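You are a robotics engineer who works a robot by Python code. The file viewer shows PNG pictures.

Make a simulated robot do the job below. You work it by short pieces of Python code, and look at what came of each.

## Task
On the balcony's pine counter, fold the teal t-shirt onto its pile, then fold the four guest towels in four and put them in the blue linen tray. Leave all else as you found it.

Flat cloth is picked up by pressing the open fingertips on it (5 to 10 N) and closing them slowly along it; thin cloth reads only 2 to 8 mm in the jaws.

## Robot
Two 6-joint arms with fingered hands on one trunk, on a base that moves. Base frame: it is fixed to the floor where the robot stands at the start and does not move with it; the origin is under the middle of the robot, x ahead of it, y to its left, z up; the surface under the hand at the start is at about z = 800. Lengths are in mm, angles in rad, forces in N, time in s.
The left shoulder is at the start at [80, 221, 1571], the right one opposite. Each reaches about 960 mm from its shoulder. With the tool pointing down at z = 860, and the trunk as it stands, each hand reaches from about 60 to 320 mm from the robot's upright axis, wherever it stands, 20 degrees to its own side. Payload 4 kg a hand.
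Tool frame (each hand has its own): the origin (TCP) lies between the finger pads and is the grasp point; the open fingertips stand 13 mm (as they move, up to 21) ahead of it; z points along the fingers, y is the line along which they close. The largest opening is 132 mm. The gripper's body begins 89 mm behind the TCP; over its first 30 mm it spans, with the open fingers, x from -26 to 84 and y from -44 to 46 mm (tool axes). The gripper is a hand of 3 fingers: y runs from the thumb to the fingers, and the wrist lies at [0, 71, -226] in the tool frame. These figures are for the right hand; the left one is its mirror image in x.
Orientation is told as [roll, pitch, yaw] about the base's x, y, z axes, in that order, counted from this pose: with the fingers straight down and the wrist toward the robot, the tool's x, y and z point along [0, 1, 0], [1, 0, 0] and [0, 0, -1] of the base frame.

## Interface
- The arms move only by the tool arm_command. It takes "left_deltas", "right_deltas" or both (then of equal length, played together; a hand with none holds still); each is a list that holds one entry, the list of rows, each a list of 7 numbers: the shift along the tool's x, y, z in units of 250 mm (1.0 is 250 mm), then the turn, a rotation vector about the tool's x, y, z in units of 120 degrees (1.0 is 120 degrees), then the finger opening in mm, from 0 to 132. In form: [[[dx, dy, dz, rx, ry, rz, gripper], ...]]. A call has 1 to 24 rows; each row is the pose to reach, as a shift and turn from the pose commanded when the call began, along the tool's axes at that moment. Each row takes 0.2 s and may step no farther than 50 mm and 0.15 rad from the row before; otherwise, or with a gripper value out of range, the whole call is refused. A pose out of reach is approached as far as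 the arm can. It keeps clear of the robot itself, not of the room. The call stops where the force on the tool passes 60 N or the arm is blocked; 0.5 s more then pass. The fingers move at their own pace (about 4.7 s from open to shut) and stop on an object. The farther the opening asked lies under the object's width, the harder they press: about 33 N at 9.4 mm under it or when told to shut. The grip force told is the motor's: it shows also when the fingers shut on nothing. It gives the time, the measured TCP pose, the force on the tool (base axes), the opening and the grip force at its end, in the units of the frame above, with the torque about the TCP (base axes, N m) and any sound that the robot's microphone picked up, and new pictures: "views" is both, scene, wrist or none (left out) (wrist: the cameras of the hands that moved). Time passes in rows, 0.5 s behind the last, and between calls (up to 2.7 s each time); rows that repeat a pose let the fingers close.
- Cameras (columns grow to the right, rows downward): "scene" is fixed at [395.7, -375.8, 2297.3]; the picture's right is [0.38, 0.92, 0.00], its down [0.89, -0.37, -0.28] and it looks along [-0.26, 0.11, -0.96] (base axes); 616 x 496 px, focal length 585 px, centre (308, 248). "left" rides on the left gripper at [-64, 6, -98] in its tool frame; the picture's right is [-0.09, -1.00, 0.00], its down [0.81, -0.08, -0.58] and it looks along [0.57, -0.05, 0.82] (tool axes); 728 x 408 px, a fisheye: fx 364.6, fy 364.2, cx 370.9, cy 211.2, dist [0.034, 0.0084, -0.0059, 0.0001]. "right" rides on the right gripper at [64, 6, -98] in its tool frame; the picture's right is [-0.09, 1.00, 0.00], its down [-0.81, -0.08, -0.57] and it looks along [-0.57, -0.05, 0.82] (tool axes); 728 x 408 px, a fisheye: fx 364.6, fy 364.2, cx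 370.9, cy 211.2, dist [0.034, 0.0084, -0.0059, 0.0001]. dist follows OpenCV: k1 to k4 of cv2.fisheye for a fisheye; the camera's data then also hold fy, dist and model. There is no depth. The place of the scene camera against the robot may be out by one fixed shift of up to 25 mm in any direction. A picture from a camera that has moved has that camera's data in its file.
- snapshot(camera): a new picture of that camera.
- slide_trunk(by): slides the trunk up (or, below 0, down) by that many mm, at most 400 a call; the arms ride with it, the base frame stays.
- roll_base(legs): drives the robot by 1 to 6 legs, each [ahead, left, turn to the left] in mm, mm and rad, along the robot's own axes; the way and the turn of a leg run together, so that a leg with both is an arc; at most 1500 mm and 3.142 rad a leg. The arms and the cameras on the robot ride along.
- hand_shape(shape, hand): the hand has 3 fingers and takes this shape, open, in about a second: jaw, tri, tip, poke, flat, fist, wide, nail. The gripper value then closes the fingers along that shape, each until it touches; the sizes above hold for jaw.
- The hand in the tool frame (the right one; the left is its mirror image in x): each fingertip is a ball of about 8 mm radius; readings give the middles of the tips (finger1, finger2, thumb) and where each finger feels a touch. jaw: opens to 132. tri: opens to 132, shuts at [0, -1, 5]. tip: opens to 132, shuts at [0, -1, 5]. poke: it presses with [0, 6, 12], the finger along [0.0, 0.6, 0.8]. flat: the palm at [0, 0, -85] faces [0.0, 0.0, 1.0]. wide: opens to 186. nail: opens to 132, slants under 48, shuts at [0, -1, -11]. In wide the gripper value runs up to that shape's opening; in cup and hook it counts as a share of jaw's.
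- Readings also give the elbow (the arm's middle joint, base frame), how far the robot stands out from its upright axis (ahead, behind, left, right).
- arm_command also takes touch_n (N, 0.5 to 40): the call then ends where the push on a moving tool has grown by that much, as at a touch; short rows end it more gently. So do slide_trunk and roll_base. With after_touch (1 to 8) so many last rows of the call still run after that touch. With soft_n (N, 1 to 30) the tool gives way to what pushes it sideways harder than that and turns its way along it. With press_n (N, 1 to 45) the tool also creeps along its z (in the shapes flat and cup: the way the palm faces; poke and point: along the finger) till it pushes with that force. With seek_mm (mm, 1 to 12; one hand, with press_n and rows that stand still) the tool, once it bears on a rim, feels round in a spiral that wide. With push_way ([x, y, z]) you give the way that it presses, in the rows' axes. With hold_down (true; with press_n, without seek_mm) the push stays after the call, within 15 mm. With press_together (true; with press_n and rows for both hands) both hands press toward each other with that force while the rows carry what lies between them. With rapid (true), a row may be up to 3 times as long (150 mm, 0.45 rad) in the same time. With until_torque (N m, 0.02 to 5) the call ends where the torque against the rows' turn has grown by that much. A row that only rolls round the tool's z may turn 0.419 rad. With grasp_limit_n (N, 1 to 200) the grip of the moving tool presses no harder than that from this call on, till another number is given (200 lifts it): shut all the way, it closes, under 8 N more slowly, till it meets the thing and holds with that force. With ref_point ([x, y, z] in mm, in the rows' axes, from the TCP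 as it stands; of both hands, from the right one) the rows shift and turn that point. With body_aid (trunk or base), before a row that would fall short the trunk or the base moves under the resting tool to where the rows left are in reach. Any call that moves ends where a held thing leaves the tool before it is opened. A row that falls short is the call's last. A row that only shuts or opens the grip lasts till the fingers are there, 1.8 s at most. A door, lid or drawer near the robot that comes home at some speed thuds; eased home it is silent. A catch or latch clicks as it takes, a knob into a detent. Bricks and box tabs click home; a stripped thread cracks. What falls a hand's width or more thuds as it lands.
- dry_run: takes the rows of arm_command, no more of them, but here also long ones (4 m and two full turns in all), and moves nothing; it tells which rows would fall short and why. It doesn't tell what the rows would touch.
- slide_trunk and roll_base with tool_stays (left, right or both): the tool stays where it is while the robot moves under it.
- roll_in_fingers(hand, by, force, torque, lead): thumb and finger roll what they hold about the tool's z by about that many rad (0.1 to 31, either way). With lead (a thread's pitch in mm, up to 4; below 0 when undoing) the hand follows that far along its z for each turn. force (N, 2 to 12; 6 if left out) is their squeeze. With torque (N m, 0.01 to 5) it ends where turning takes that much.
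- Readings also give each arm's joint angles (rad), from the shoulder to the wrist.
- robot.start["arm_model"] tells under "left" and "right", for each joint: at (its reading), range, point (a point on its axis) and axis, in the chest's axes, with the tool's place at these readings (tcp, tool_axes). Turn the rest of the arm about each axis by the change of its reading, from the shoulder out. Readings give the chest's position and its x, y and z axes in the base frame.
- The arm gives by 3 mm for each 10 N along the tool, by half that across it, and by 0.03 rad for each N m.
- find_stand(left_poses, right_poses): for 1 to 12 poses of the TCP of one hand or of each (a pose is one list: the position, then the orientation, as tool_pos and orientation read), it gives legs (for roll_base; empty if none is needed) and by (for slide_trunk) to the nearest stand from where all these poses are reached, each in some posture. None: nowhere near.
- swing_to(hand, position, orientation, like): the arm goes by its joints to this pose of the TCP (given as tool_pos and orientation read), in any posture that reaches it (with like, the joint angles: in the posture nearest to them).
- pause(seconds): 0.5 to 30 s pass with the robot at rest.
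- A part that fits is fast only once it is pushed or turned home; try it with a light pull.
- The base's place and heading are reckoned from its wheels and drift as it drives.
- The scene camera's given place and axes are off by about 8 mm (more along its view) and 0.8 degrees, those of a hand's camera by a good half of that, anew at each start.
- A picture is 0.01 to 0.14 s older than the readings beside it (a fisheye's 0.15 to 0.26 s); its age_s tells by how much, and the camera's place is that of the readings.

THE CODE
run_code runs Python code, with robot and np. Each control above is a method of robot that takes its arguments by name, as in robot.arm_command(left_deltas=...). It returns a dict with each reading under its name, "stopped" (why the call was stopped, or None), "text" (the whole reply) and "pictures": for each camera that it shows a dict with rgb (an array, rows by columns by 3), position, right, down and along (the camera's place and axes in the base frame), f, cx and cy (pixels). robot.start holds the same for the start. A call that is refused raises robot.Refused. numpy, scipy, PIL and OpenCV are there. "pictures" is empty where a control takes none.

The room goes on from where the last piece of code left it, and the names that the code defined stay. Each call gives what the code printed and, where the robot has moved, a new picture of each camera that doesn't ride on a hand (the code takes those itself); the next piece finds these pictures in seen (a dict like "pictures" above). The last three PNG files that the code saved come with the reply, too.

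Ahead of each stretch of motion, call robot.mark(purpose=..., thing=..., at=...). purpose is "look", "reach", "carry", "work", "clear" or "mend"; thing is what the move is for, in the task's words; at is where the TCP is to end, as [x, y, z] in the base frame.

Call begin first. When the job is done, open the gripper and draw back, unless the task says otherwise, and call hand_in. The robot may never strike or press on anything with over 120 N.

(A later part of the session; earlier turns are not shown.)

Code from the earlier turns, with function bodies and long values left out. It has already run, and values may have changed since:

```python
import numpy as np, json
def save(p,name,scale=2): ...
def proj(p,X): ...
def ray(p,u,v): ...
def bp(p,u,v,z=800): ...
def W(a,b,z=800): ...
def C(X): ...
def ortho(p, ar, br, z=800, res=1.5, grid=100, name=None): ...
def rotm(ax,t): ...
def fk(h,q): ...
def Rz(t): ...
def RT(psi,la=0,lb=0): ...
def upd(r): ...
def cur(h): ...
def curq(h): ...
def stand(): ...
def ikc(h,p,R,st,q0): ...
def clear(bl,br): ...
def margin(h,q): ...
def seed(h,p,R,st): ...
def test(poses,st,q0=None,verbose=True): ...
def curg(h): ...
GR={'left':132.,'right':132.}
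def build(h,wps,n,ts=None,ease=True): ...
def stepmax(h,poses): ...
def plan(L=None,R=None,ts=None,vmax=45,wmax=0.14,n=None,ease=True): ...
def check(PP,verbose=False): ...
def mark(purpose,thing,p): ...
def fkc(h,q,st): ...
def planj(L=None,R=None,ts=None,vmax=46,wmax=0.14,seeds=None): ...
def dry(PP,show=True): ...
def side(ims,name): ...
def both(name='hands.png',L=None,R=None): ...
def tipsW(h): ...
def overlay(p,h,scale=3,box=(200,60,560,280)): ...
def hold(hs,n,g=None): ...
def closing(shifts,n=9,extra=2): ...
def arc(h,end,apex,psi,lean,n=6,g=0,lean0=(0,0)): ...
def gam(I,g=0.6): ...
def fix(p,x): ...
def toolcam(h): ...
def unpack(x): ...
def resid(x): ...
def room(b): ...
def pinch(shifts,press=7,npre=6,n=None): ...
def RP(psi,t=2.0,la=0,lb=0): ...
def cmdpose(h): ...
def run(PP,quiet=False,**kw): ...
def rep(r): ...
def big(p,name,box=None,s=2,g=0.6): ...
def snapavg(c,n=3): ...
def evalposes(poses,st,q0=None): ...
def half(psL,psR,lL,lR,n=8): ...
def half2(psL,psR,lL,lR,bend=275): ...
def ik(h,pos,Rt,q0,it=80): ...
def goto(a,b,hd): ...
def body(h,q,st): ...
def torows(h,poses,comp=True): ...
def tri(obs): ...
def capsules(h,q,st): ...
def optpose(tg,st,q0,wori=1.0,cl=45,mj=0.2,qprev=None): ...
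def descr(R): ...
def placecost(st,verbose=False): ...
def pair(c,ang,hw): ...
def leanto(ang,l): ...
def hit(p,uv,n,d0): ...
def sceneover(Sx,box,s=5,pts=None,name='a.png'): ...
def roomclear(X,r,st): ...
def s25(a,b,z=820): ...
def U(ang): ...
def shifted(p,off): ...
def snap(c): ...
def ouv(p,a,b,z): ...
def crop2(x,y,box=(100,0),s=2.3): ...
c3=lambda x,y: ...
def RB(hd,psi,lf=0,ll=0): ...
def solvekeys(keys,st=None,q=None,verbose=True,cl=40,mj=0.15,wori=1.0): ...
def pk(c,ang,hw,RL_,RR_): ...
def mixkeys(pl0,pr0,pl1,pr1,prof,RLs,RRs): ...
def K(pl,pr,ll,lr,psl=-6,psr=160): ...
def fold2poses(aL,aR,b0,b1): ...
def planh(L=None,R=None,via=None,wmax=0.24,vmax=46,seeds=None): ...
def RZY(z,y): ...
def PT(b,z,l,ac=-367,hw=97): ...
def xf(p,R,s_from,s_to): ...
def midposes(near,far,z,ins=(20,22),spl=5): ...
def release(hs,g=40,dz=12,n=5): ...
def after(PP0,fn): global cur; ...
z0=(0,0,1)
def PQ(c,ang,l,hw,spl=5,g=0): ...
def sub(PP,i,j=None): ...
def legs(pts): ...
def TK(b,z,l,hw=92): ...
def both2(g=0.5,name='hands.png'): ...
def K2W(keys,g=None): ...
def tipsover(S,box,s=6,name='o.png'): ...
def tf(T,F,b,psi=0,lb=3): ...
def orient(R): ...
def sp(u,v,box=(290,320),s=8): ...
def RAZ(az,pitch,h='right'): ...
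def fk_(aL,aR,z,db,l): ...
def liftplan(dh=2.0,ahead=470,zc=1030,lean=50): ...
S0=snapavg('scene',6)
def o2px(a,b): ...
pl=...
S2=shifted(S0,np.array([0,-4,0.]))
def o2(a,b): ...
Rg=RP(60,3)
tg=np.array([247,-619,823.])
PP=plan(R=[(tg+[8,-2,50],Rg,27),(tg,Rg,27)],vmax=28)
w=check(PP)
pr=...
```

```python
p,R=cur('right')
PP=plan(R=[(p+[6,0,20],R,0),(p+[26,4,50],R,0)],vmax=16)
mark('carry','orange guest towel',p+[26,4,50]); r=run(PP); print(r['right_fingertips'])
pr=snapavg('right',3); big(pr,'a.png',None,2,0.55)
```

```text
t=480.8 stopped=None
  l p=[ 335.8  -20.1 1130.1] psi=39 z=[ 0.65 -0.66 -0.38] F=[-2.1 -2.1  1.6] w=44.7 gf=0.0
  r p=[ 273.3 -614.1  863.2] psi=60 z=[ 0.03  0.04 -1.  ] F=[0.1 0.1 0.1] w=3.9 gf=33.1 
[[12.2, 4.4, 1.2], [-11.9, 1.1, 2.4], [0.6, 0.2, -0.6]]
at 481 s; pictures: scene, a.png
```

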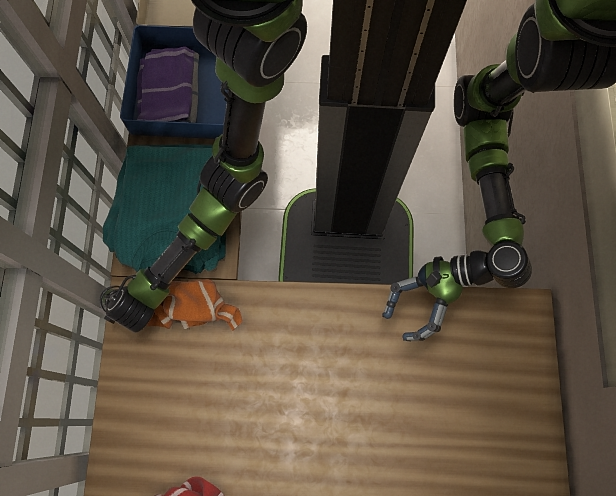

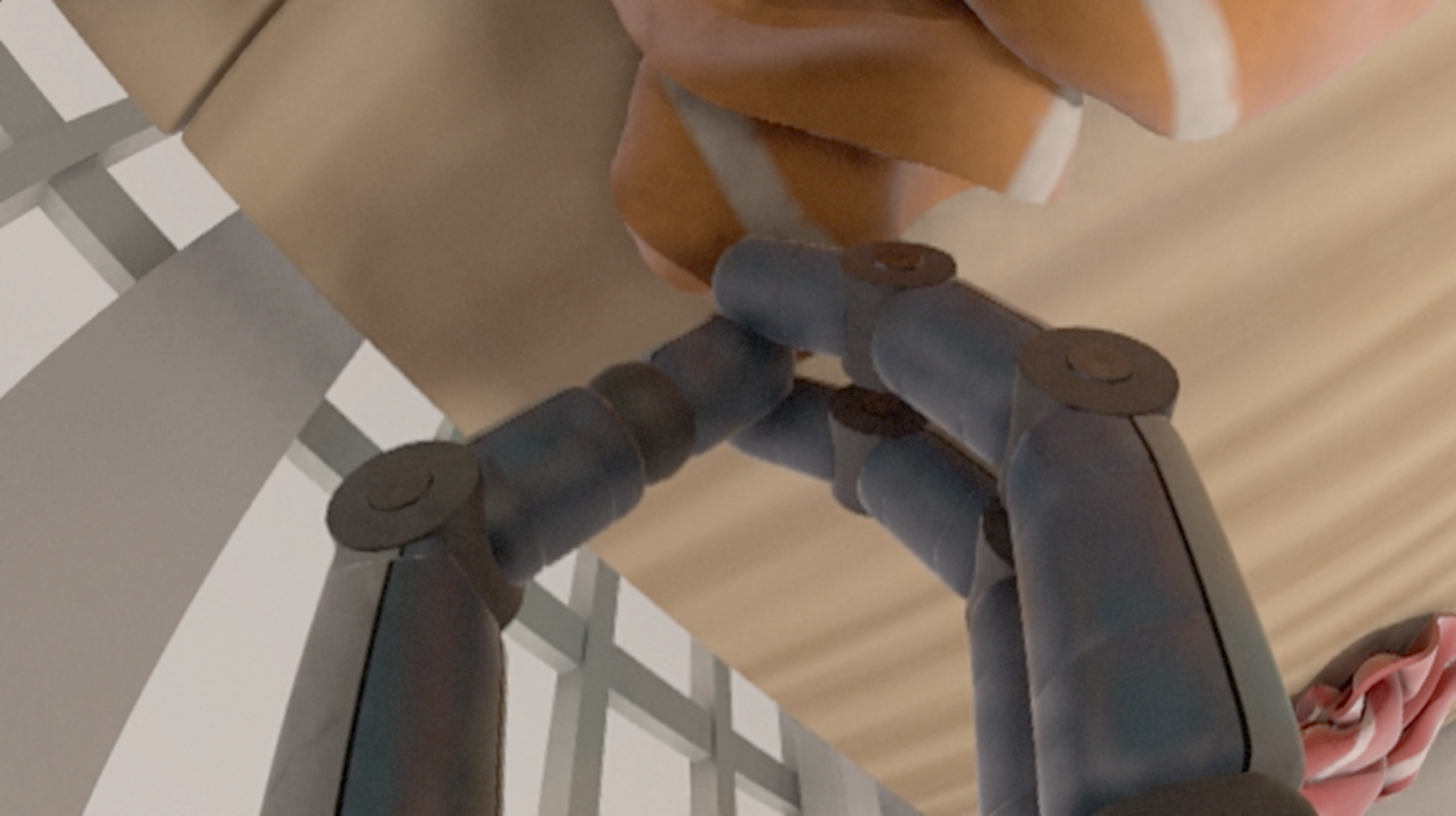

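```python
pL,RL=cur('left')
keys=[{'left':(pL,RL,44),'right':((375,-555,925),RT(45,-14,5))},
      {'left':(pL,RL,44),'right':((450,-420,1040),RT(22,-38,4))},
      {'left':(pL,RL,44),'right':((462,-290,1170),RT(6,-56,0))},
      {'left':(pL,RL,44),'right':((462,-190,1305),RT(0,-70,0))}]
LW,q=solvekeys(keys)
PP=plan(R=LW['right'],vmax=38)
w=check(PP)
if w['e']<2 and w['clr']>25 and w['W']>15 and dry(sub(PP,0,24),False):
    mark('carry','orange guest towel',[462,-190,1305]); r=run(PP)
    for i in range(2): S0=snap('scene')
    big(S0,'o.png',(250,320,410,460),6,0.7); pl=snap('left'); big(pl,'a.png',None,2,0.7); pr=snap('right'); big(pr,'b.png',None,1.5,0.7)
```

```text
0 [('l', [336, -20, 1130], (30, -48, 48), [0.1, -0.4, 2.1, 1.1, -1.7, 0.2]), ('r', [375, -555, 925], (45, -14, 5), [0.4, 0.1, 1.4, -0.6, -1.5, -1.1])] 295
0 [('l', [336, -20, 1130], (30, -48, 48), [0.1, -0.4, 2.1, 1.1, -1.7, 0.2]), ('r', [450, -420, 1040], (22, -38, 4), [0.2, -0.0, 1.8, -0.3, -1.7, -0.6])] 261
0 [('l', [336, -20, 1130], (30, -48, 48), [0.1, -0.4, 2.1, 1.1, -1.7, 0.2]), ('r', [462, -290, 1170], (6, -56, 0), [-0.1, -0.1, 2.2, -0.1, -1.8, -0.1])] 195
5 [('l', [336, -20, 1130], (30, -48, 48), [0.1, -0.4, 2.1, 1.1, -1.7, 0.2]), ('r', [462, -190, 1305], (-2, -74, 4), [-0.4, -0.0, 2.4, -0.3, -1.9, 0.3])] 159
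rows 30 {'e': 0.24, 'clr': 159.51, 'm': 0.14, 'L': 208.0, 'B': 492.0, 'W': 29.0, 'Z': 138.0, 'dq': 0.12} {'right': array([-0.4, -0. ,  2.4, -0.3, -1.9,  0.3])}
t=488.1 stopped=None
  l p=[ 335.8  -19.7 1130. ] psi=39 z=[ 0.65 -0.66 -0.37] F=[-1.8 -2.2  1.7] w=44.7 gf=0.1
  r p=[ 462.3 -189.6 1304.6] psi=4 z=[ 0.96 -0.05 -0.28] F=[-1.1  0.6 -0.7] w=3.0 gf=32.9
at 490 s; pictures: scene, o.png, a.png, b.png
```

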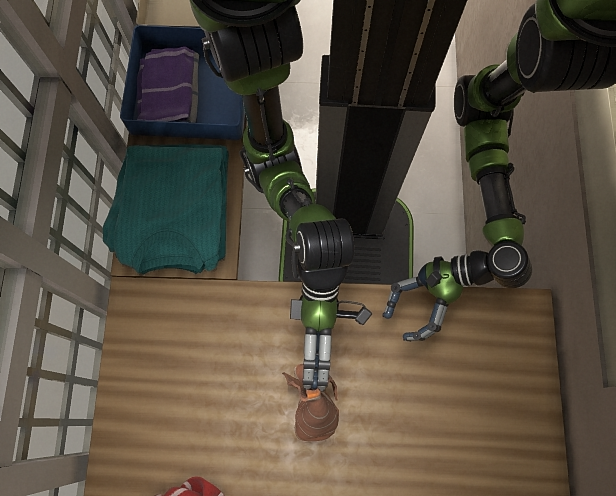

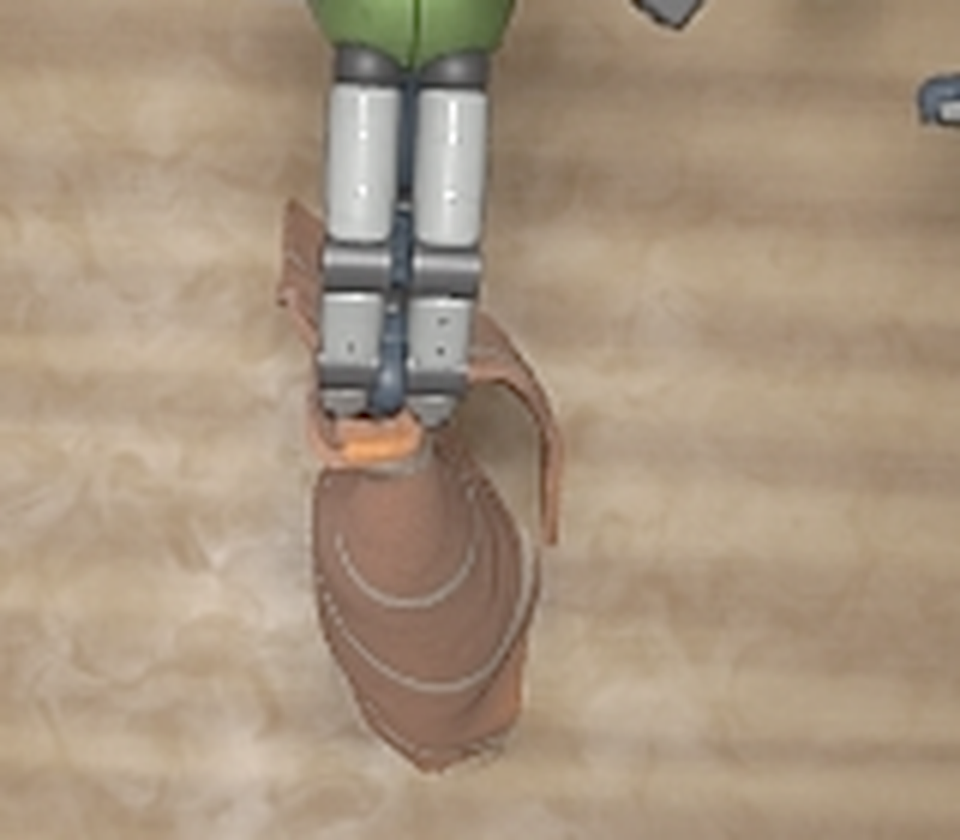

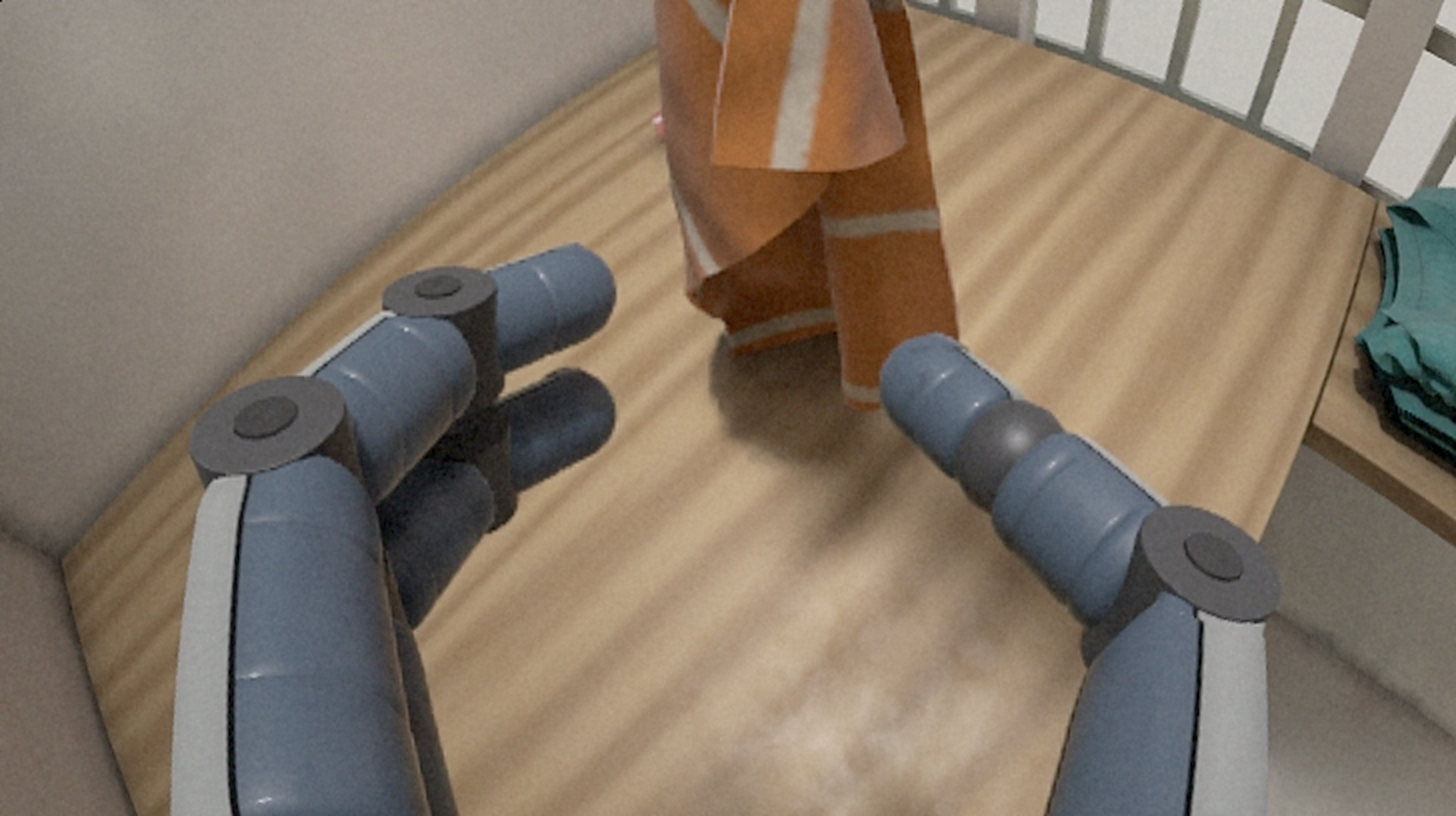

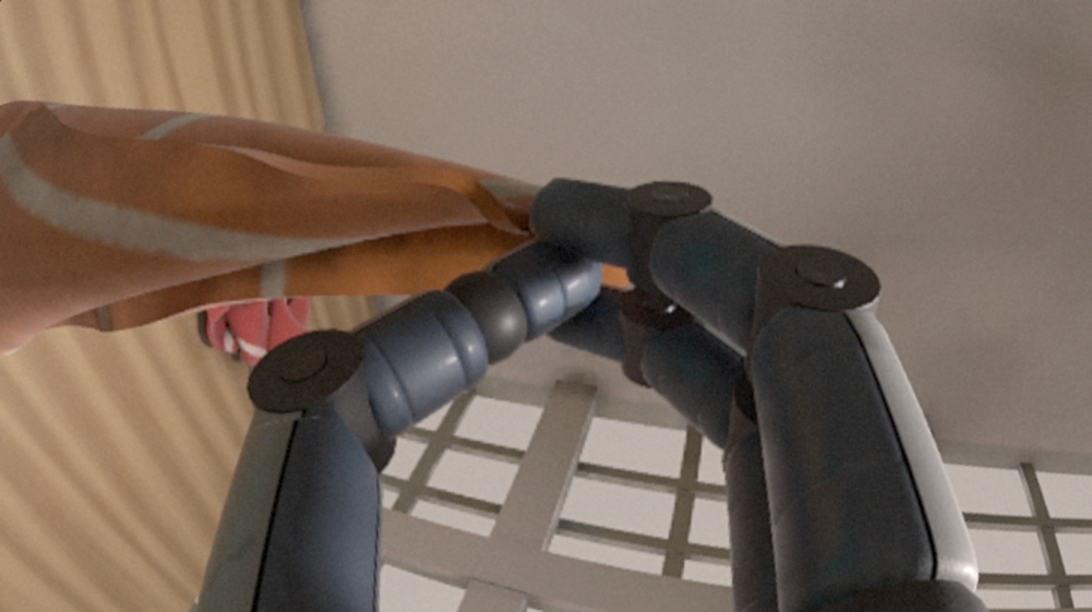

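```python
g,RR=cur('right')
c,res=tri([(S0,(250+550/6,320+545/6)),(pl,(712/2,165/2))]); print(c,res,np.linalg.norm(c-g))
print('stripe end',tri([(S0,(250+553/6,320+478/6)),(pl,(790/2,170/2))]))
for a_,bb_,turn,az in ((460,-60,75,-75),(460,-60,90,-65),(500,-20,90,-65),(500,-20,105,-55),(430,-20,90,-65),(500,40,105,-55)):
    Q=Rz(np.radians(turn)); H=np.array([a_,bb_,1300.]); cpos=H+Q@(c-g)
    Rg=RAZ(az,15,'left')
    print(a_,bb_,turn,az,end=' '); LW,q=solvekeys([{'right':(H,Q@RR),'left':(cpos+[0,0,20]+20*Rg[:,2],Rg)}],cl=30,mj=0.1)
```

```text
[ 491.8 -135.9 1029.6] [12.0, 12.0] 281.7340320965402
stripe end (array([ 462.2, -140.4, 1035.2]), [20.8, 20.8])
460 -60 75 -75 8 [('r', [460, -60, 1300], (74, -25, -72), [-0.1, 0.2, 2.1, 0.6, -1.9, -0.9]), ('l', [421, -36, 1040], (20, -29, 69), [0.1, 0.0, 1.3, 1.2, -1.9, -0.2])] 175
460 -60 90 -65 8 [('r', [460, -60, 1300], (90, -10, -79), [-0.1, 0.3, 2.0, 0.7, -1.9, -1.1]), ('l', [415, -48, 1040], (25, -32, 68), [0.1, -0.0, 1.4, 1.3, -1.8, -0.1])] 172
500 -20 90 -65 4 [('r', [500, -20, 1300], (89, -6, -76), [-0.2, 0.4, 1.8, 0.6, -1.9, -1.1]), ('l', [455, -8, 1040], (26, -33, 67), [0.2, 0.1, 1.2, 1.3, -1.9, -0.2])] 174
500 -20 105 -55 8 [('r', [500, -20, 1300], (106, 10, -78), [-0.2, 0.5, 1.6, 0.7, -1.9, -1.4]), ('l', [452, -21, 1040], (35, -43, 61), [0.2, -0.0, 1.4, 1.3, -1.7, -0.1])] 172
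430 -20 90 -65 7 [('r', [430, -20, 1300], (89, -8, -78), [-0.2, 0.2, 2.0, 0.7, -1.9, -1.0]), ('l', [385, -8, 1040], (27, -36, 66), [0.2, -0.1, 1.5, 1.3, -1.9, -0.1])] 173
500 40 105 -55 4 [('r', [500, 40, 1300], (105, 14, -75), [-0.3, 0.6, 1.5, 0.7, -1.9, -1.3]), ('l', [452, 39, 1040], (35, -43, 61), [0.3, 0.0, 1.3, 1.3, -1.9, -0.1])] 173
at 490 s; pictures: none, as the robot has not moved
```

```python
def turnkeys(h,H,turn,n=3):
    p,R=cur(h); return [(p+(np.array(H)-p)*(i+1)/n,Rz(np.radians(turn*(i+1)/n))@R) for i in range(n)]
TKs=turnkeys('right',(492,-35,1305),112); pL,RL=cur('left'); Rg=RAZ(-56,16,'left'); pre=np.array([385,72,1085.])
Ls=[(pL+(pre-pL)*f,Rg if f>0.5 else RL,40) for f in (0.4,0.8,1)]
LW,q=solvekeys([{'right':a,'left':b} for a,b in zip(TKs,Ls)],cl=30,mj=0.12)
PP=plan(L=LW['left'],R=LW['right'],wmax=0.13)
w=check(PP)
if w['e']<3 and w['clr']>25 and dry(PP,True):
    mark('reach','orange guest towel',pre); r=run(PP)
    for i in range(2): S0=snap('scene')
    pl=snap('left'); big(S0,'o.png',(310,320,470,470),6,0.7); big(pl,'a.png',None,2,0.7)
```

```text
0 [('r', [472, -138, 1305], (36, -61, -42), [-0.2, 0.0, 2.4, 0.3, -1.8, -0.4]), ('l', [355, 17, 1112], (30, -48, 48), [0.3, -0.4, 2.0, 1.1, -1.8, 0.1])] 203
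10 [('r', [482, -86, 1305], (74, -27, -73), [-0.1, 0.2, 2.0, 0.6, -1.9, -0.9]), ('l', [375, 53, 1094], (41, -51, 54), [0.4, -0.3, 1.8, 1.3, -1.9, 0.0])] 245
18 [('r', [492, -35, 1305], (114, 15, -80), [-0.1, 0.5, 1.6, 0.8, -1.9, -1.5]), ('l', [385, 72, 1085], (42, -53, 52), [0.5, -0.3, 1.8, 1.3, -1.9, -0.0])] 235
rows 20 {'e': 0.28, 'clr': 161.34, 'm': 0.11, 'L': 105.0, 'B': 397.0, 'W': 363.0, 'Z': 274.0, 'dq': 0.11} {'left': array([ 0.5, -0.3,  1.8,  1.3, -1.9, -0. ]), 'right': array([-0.1,  0.5,  1.6,  0.8, -1.9, -1.5])}
dry: every row is in reach
left fingertips at the last pose, as now bent (base frame): [[410.0, -89.0, 1097.0], [409.0, -82.0, 1074.0], [352.0, -106.0, 1083.0]]
right fingertips at the last pose, as now bent (base frame): [[424.0, -228.0, 1305.0], [447.0, -234.0, 1310.0], [435.0, -235.0, 1307.0]]
t=495.6 stopped=stopped in row 10 (right hand): the held thing left the tool; the commanded pose is now the measured one
  l p=[ 361.6   27.8 1106.3] psi=40 z=[ 0.65 -0.67 -0.35] F=[-2.3 -2.5  1.5] w=41.4 gf=0.1
  r p=[ 476.5 -122.4 1305.1] psi=54 z=[ 0.69  0.68 -0.26] F=[-0.8  1.1 -1.8] w=0.0 gf=25.1 {'stopped in row 10 (right hand)': 'the held thing left the tool; the commanded pose is now the measured one'}
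at 496 s; pictures: scene, o.png, a.png
```

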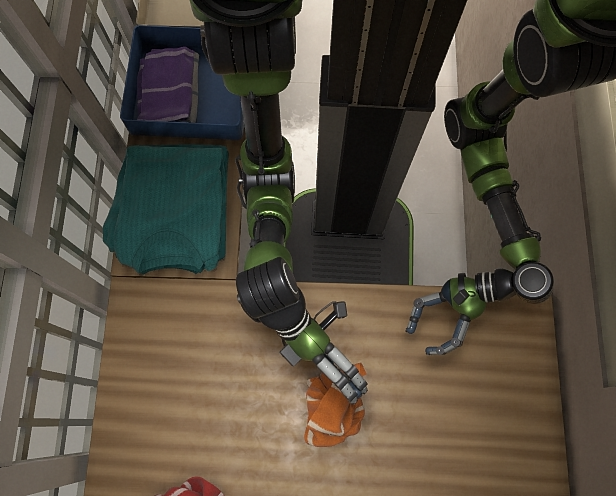

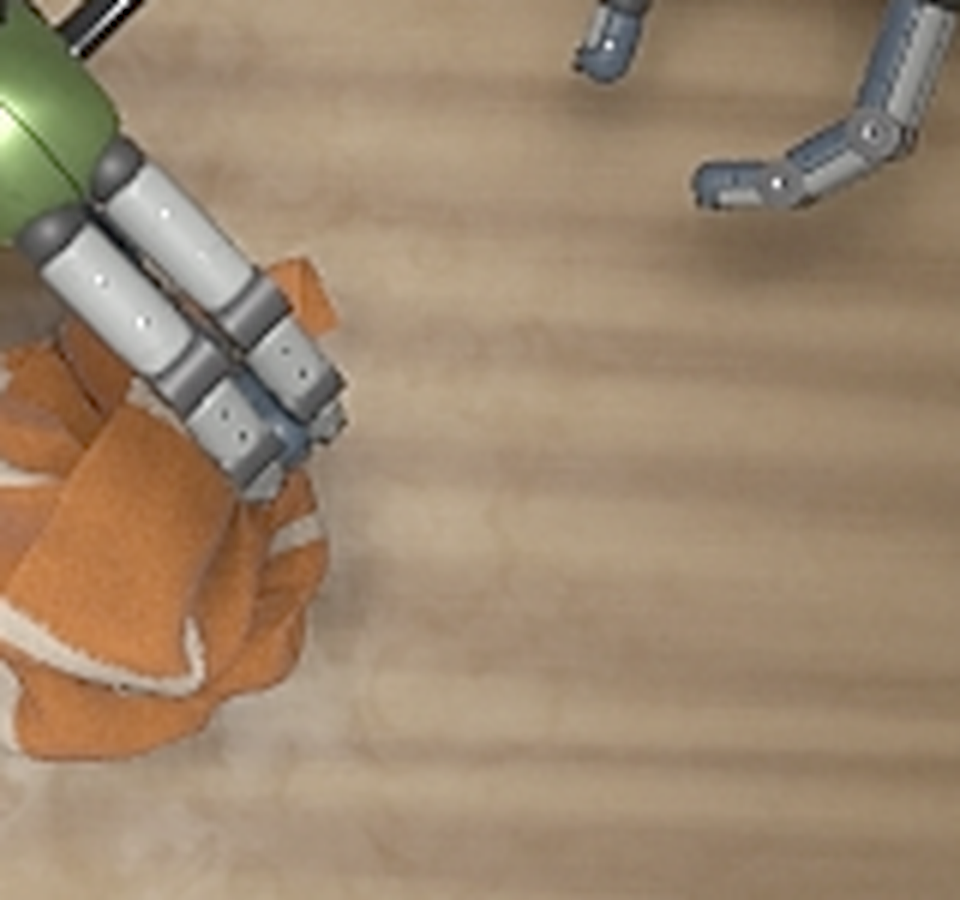

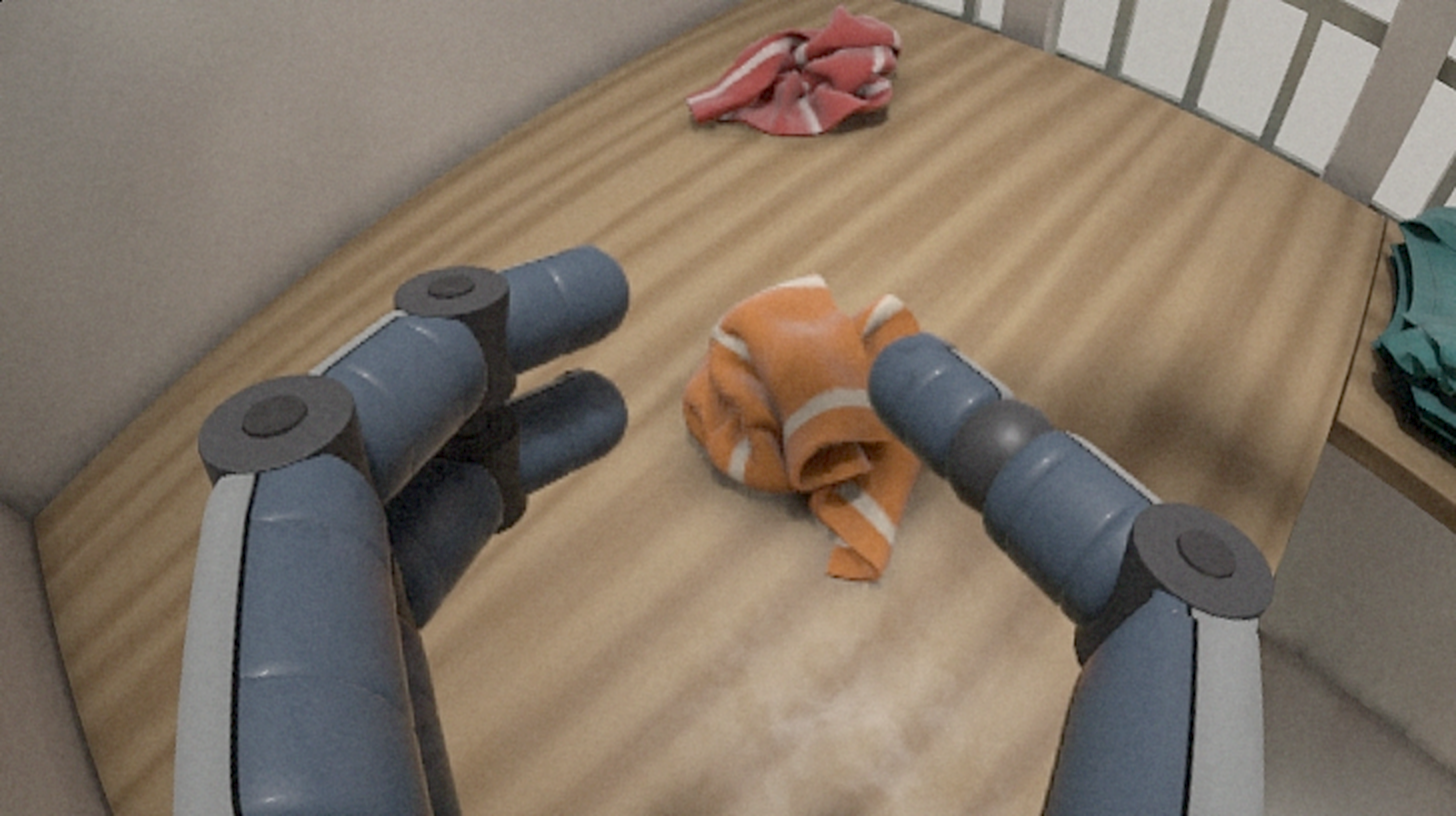

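```python
pL,RL=cur('left'); GR['right']=0
keys=[{'left':(pL,RL,44),'right':((315,-125,905),RT(0,-28,0),40)}]
LW,q=solvekeys(keys)
PP=planh(R=LW['right'],seeds={'right':[q['right']]},wmax=0.14)
w=check(PP)
if w['e']<3 and w['clr']>25 and dry(PP,False):
    mark('mend','orange guest towel',[315,-125,905]); r=run(PP)
    S0=snapavg('scene',6); ortho(S0,(340,600),(-260,0),815,0.25,20).save('o.png'); pr=snapavg('right',3); big(pr,'a.png',None,2,0.65); pl=snapavg('left',3); big(pl,'b.png',(330,125,490,300),6,0.65)
```

```text
0 [('l', [362, 28, 1106], (33, -48, 50), [0.3, -0.3, 2.0, 1.2, -1.8, 0.0]), ('r', [315, -125, 905], (0, -28, 0), [-0.6, -0.2, 1.6, 0.1, -1.7, 0.5])] 82
rows 14 {'e': 0.01, 'clr': 74.89, 'm': 0.16, 'L': 154.0, 'B': 492.0, 'W': 347.0, 'Z': 164.0, 'dq': 0.1} {'right': array([-0.6, -0.2,  1.6,  0.1, -1.7,  0.5])}
t=499.4 stopped=None
  l p=[ 361.    27.7 1106.5] psi=40 z=[ 0.65 -0.67 -0.35] F=[-2.1 -2.1  1.9] w=41.4 gf=0.1
  r p=[ 314.5 -124.9  905.2] psi=0 z=[ 0.47 -0.   -0.88] F=[-0.4  0.2  0.8] w=41.4 gf=0.0
at 499 s; pictures: scene, o.png, a.png, b.png
```

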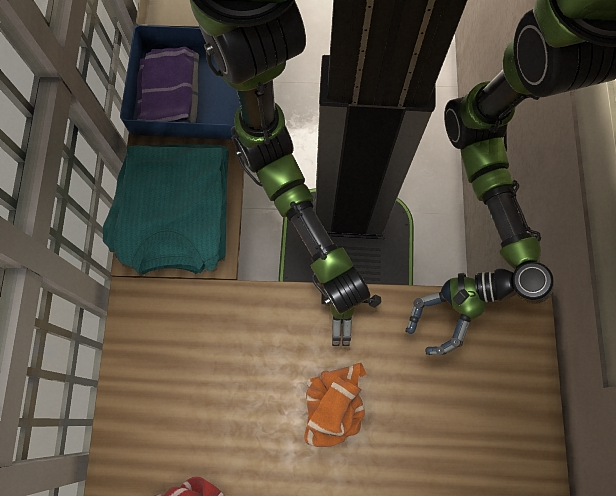

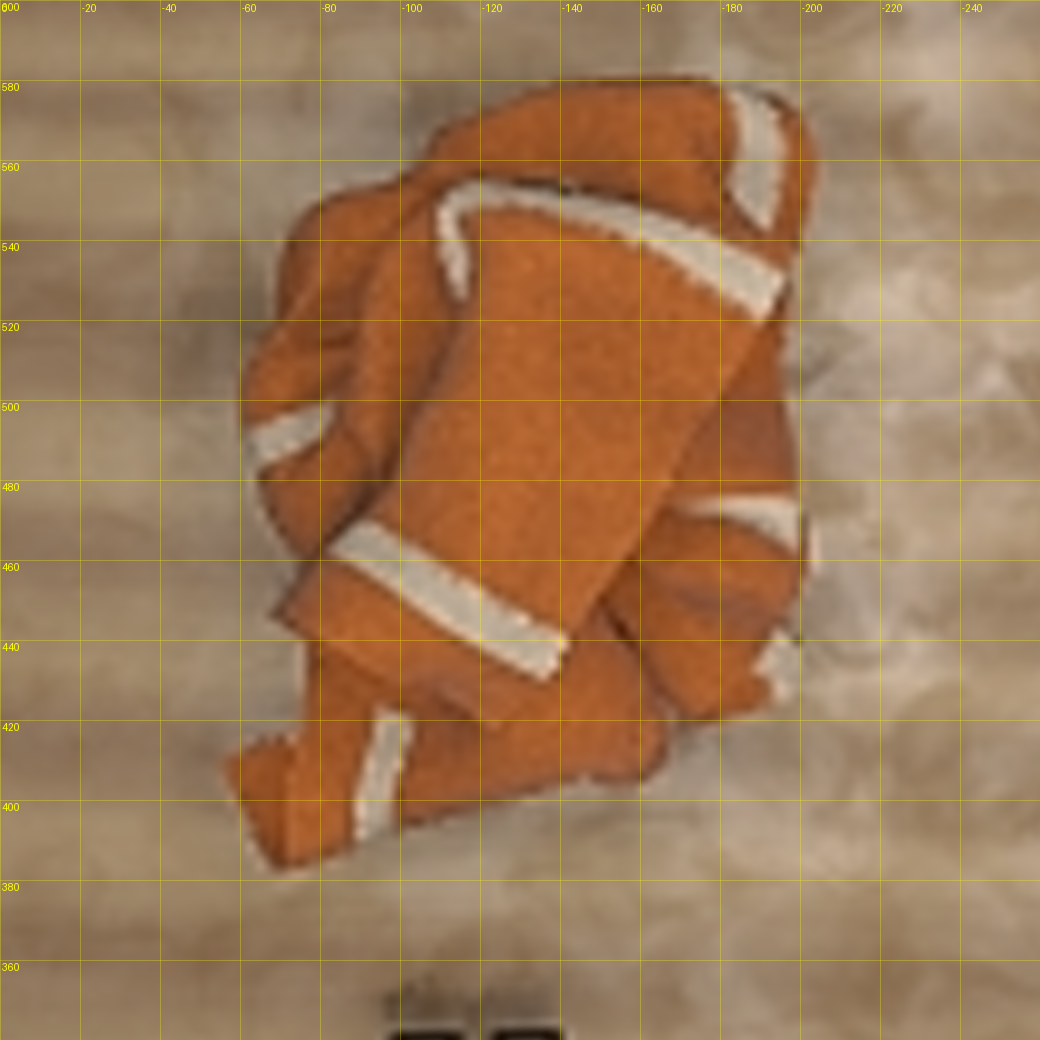

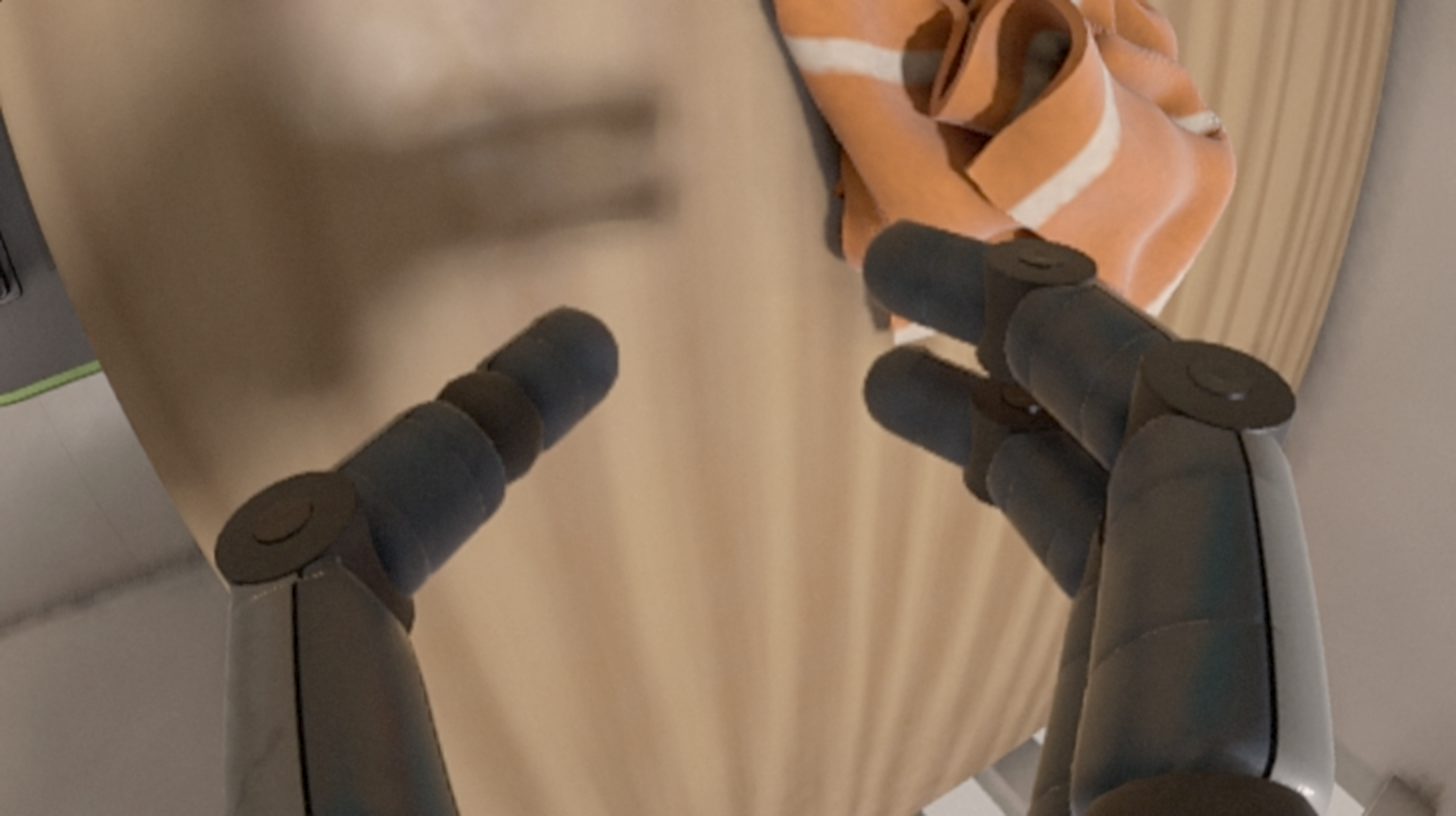

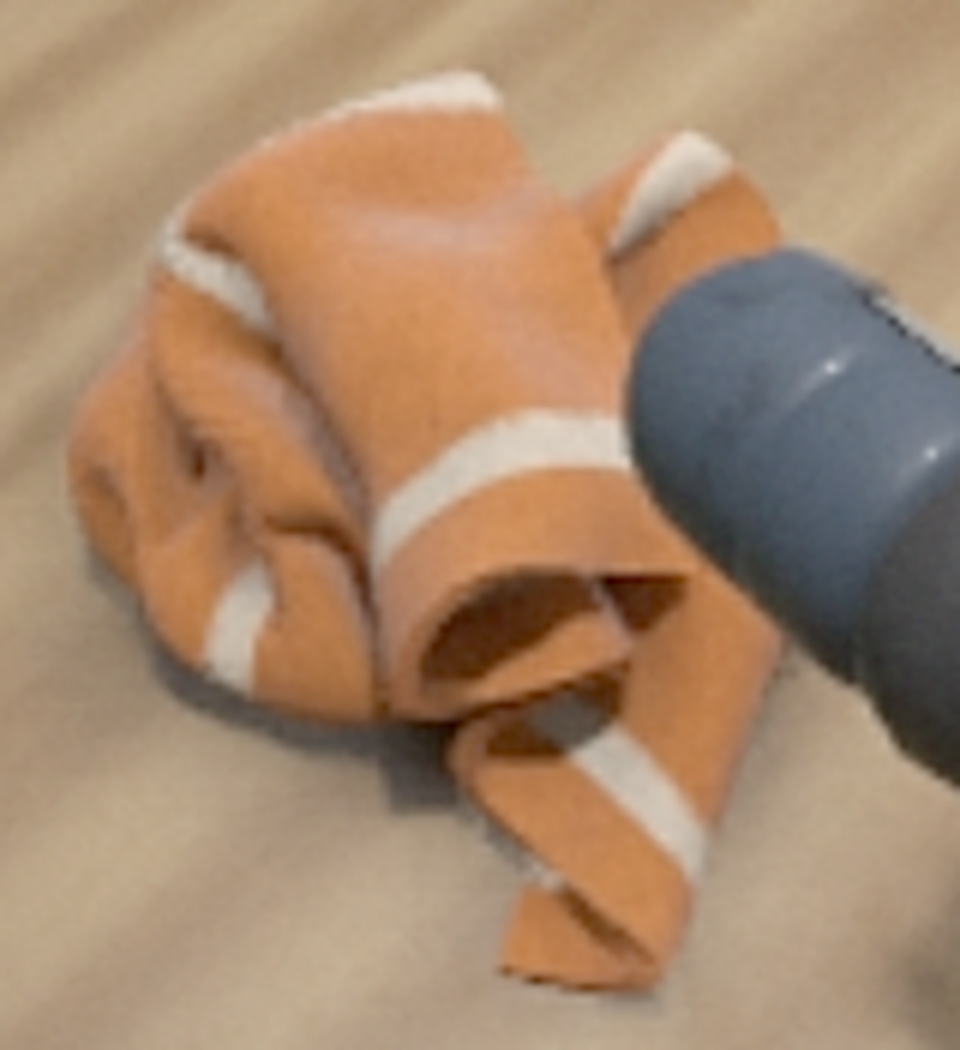

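```python
def L_(u,v): return (pl,(330+u/6,125+v/6))
def R_(u,v): return (pr,(u/2,v/2))
def S_(a,b): return (S0,ouv(S0,a,b,815))
print('corner',tri([L_(688,578),R_(968,172)]),tri([L_(688,578),S_(418,-125)]),tri([R_(968,172),S_(418,-125)]))
print('stripe end',tri([R_(1020,222),S_(435,-139)]))
print('inner curl tip',tri([L_(632,655),R_(933,115)]))
print('arch top',tri([L_(530,570),R_(1082,50)]),tri([L_(450,610),R_(1070,10)]))
print('low stripe end',tri([L_(695,865),R_(788,45)]),tri([L_(695,865),S_(392,-94)]))
print('low stripe in',tri([L_(600,735),R_(903,68)]))
big(pr,'a.png',(430,0,580,130),7,0.5)
```

```text
corner (array([ 413.9, -123.7,  851.5]), [0.5, 0.5]) (array([ 418.2, -127.3,  842.3]), [2.0, 2.0]) (array([ 420.1, -126.5,  845.6]), [0.0, 0.0])
stripe end (array([ 436.6, -141.6,  853.5]), [1.3, 1.3])
inner curl tip (array([ 417.2, -111.7,  833.4]), [0.6, 0.6])
arch top (array([426. , -88.1, 880.7]), [2.2, 2.2]) (array([436.5, -79.3, 868.1]), [2.3, 2.3])
low stripe end (array([384.5, -91.5, 810. ]), [2.7, 2.7]) (array([389.2, -94.5, 805.7]), [2.4, 2.4])
low stripe in (array([414.3, -98.6, 823.1]), [0.6, 0.6])
at 499 s; pictures: a.png
```

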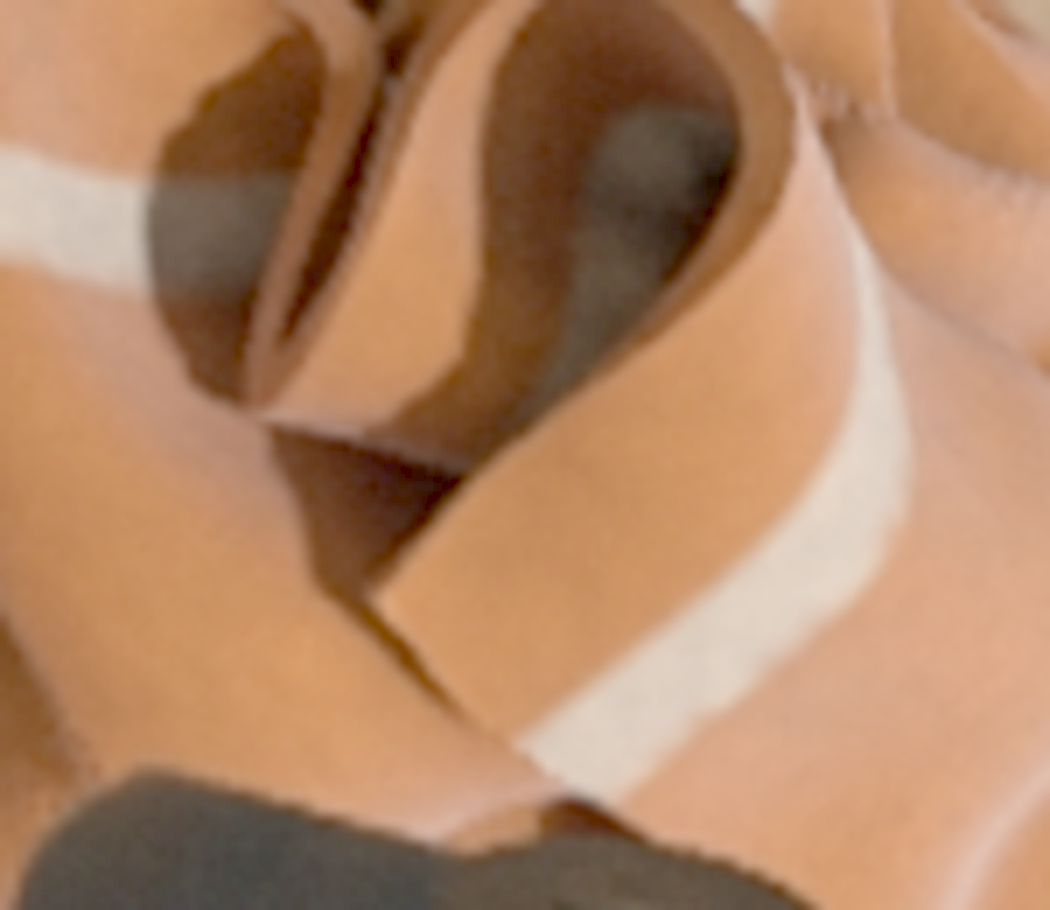

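```python
u=np.array([0.87,-0.49,0.03]); u/=np.linalg.norm(u); n_=np.array([-0.26,-0.46,0.85]); n_-=u*(n_@u); n_/=np.linalg.norm(n_)
l=np.radians(45); Rg=RZY(np.sin(l)*u-np.cos(l)*n_,np.cos(l)*u+np.sin(l)*n_); print(descr(Rg))
T=np.array([434,-104.5,851.5]); tg=T+23*Rg[:,1]-4*Rg[:,2]; print(tg)
test([{'right':(tg-45*u,Rg)},{'right':(tg,Rg)}],stand(),{'right':curq('right')})
PP=plan(R=[(tg-70*u+[0,0,12],Rg,28),(tg-35*u,Rg,28)],ts=np.array([3,4.]),vmax=25)
w=check(PP)
if w['e']<3 and w['clr']>25 and dry(PP,False):
    mark('mend','orange guest towel',tg); r=run(PP)
    pr2=snapavg('right',3); big(pr2,'a.png',None,2,0.6)
```

```text
(-42, -55, 2)
[ 440.32867221 -119.63614779  868.10858026]
r [401 -98 867] e=0 q=[-0.6 -0.1  1.3  0.3 -0.7  0.9] m=1.02 {'L': 465, 'B': 561, 'W': 356, 'Z': 90}
r [ 440 -120  868] e=0 q=[-0.5 -0.1  1.3  0.4 -0.7  0.7] m=1.08 {'L': 487, 'B': 522, 'W': 363, 'Z': 92}
rows 12 {'e': 0.24, 'clr': 78.4, 'm': 0.41, 'L': 154.0, 'B': 552.0, 'W': 343.0, 'Z': 91.0, 'dq': 0.16} {'right': array([-0.6, -0.1,  1.3,  0.3, -0.7,  0.8])}
t=502.2 stopped=None
  l p=[ 361.    27.7 1106.4] psi=40 z=[ 0.65 -0.67 -0.35] F=[-2.1 -2.1  1.5] w=41.4 gf=0.0
  r p=[ 410.  -102.8  866.9] psi=-58 z=[ 0.81 -0.03 -0.58] F=[-1.3  0.5  0.2] w=27.6 gf=0.1
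at 502 s; pictures: scene, a.png
```

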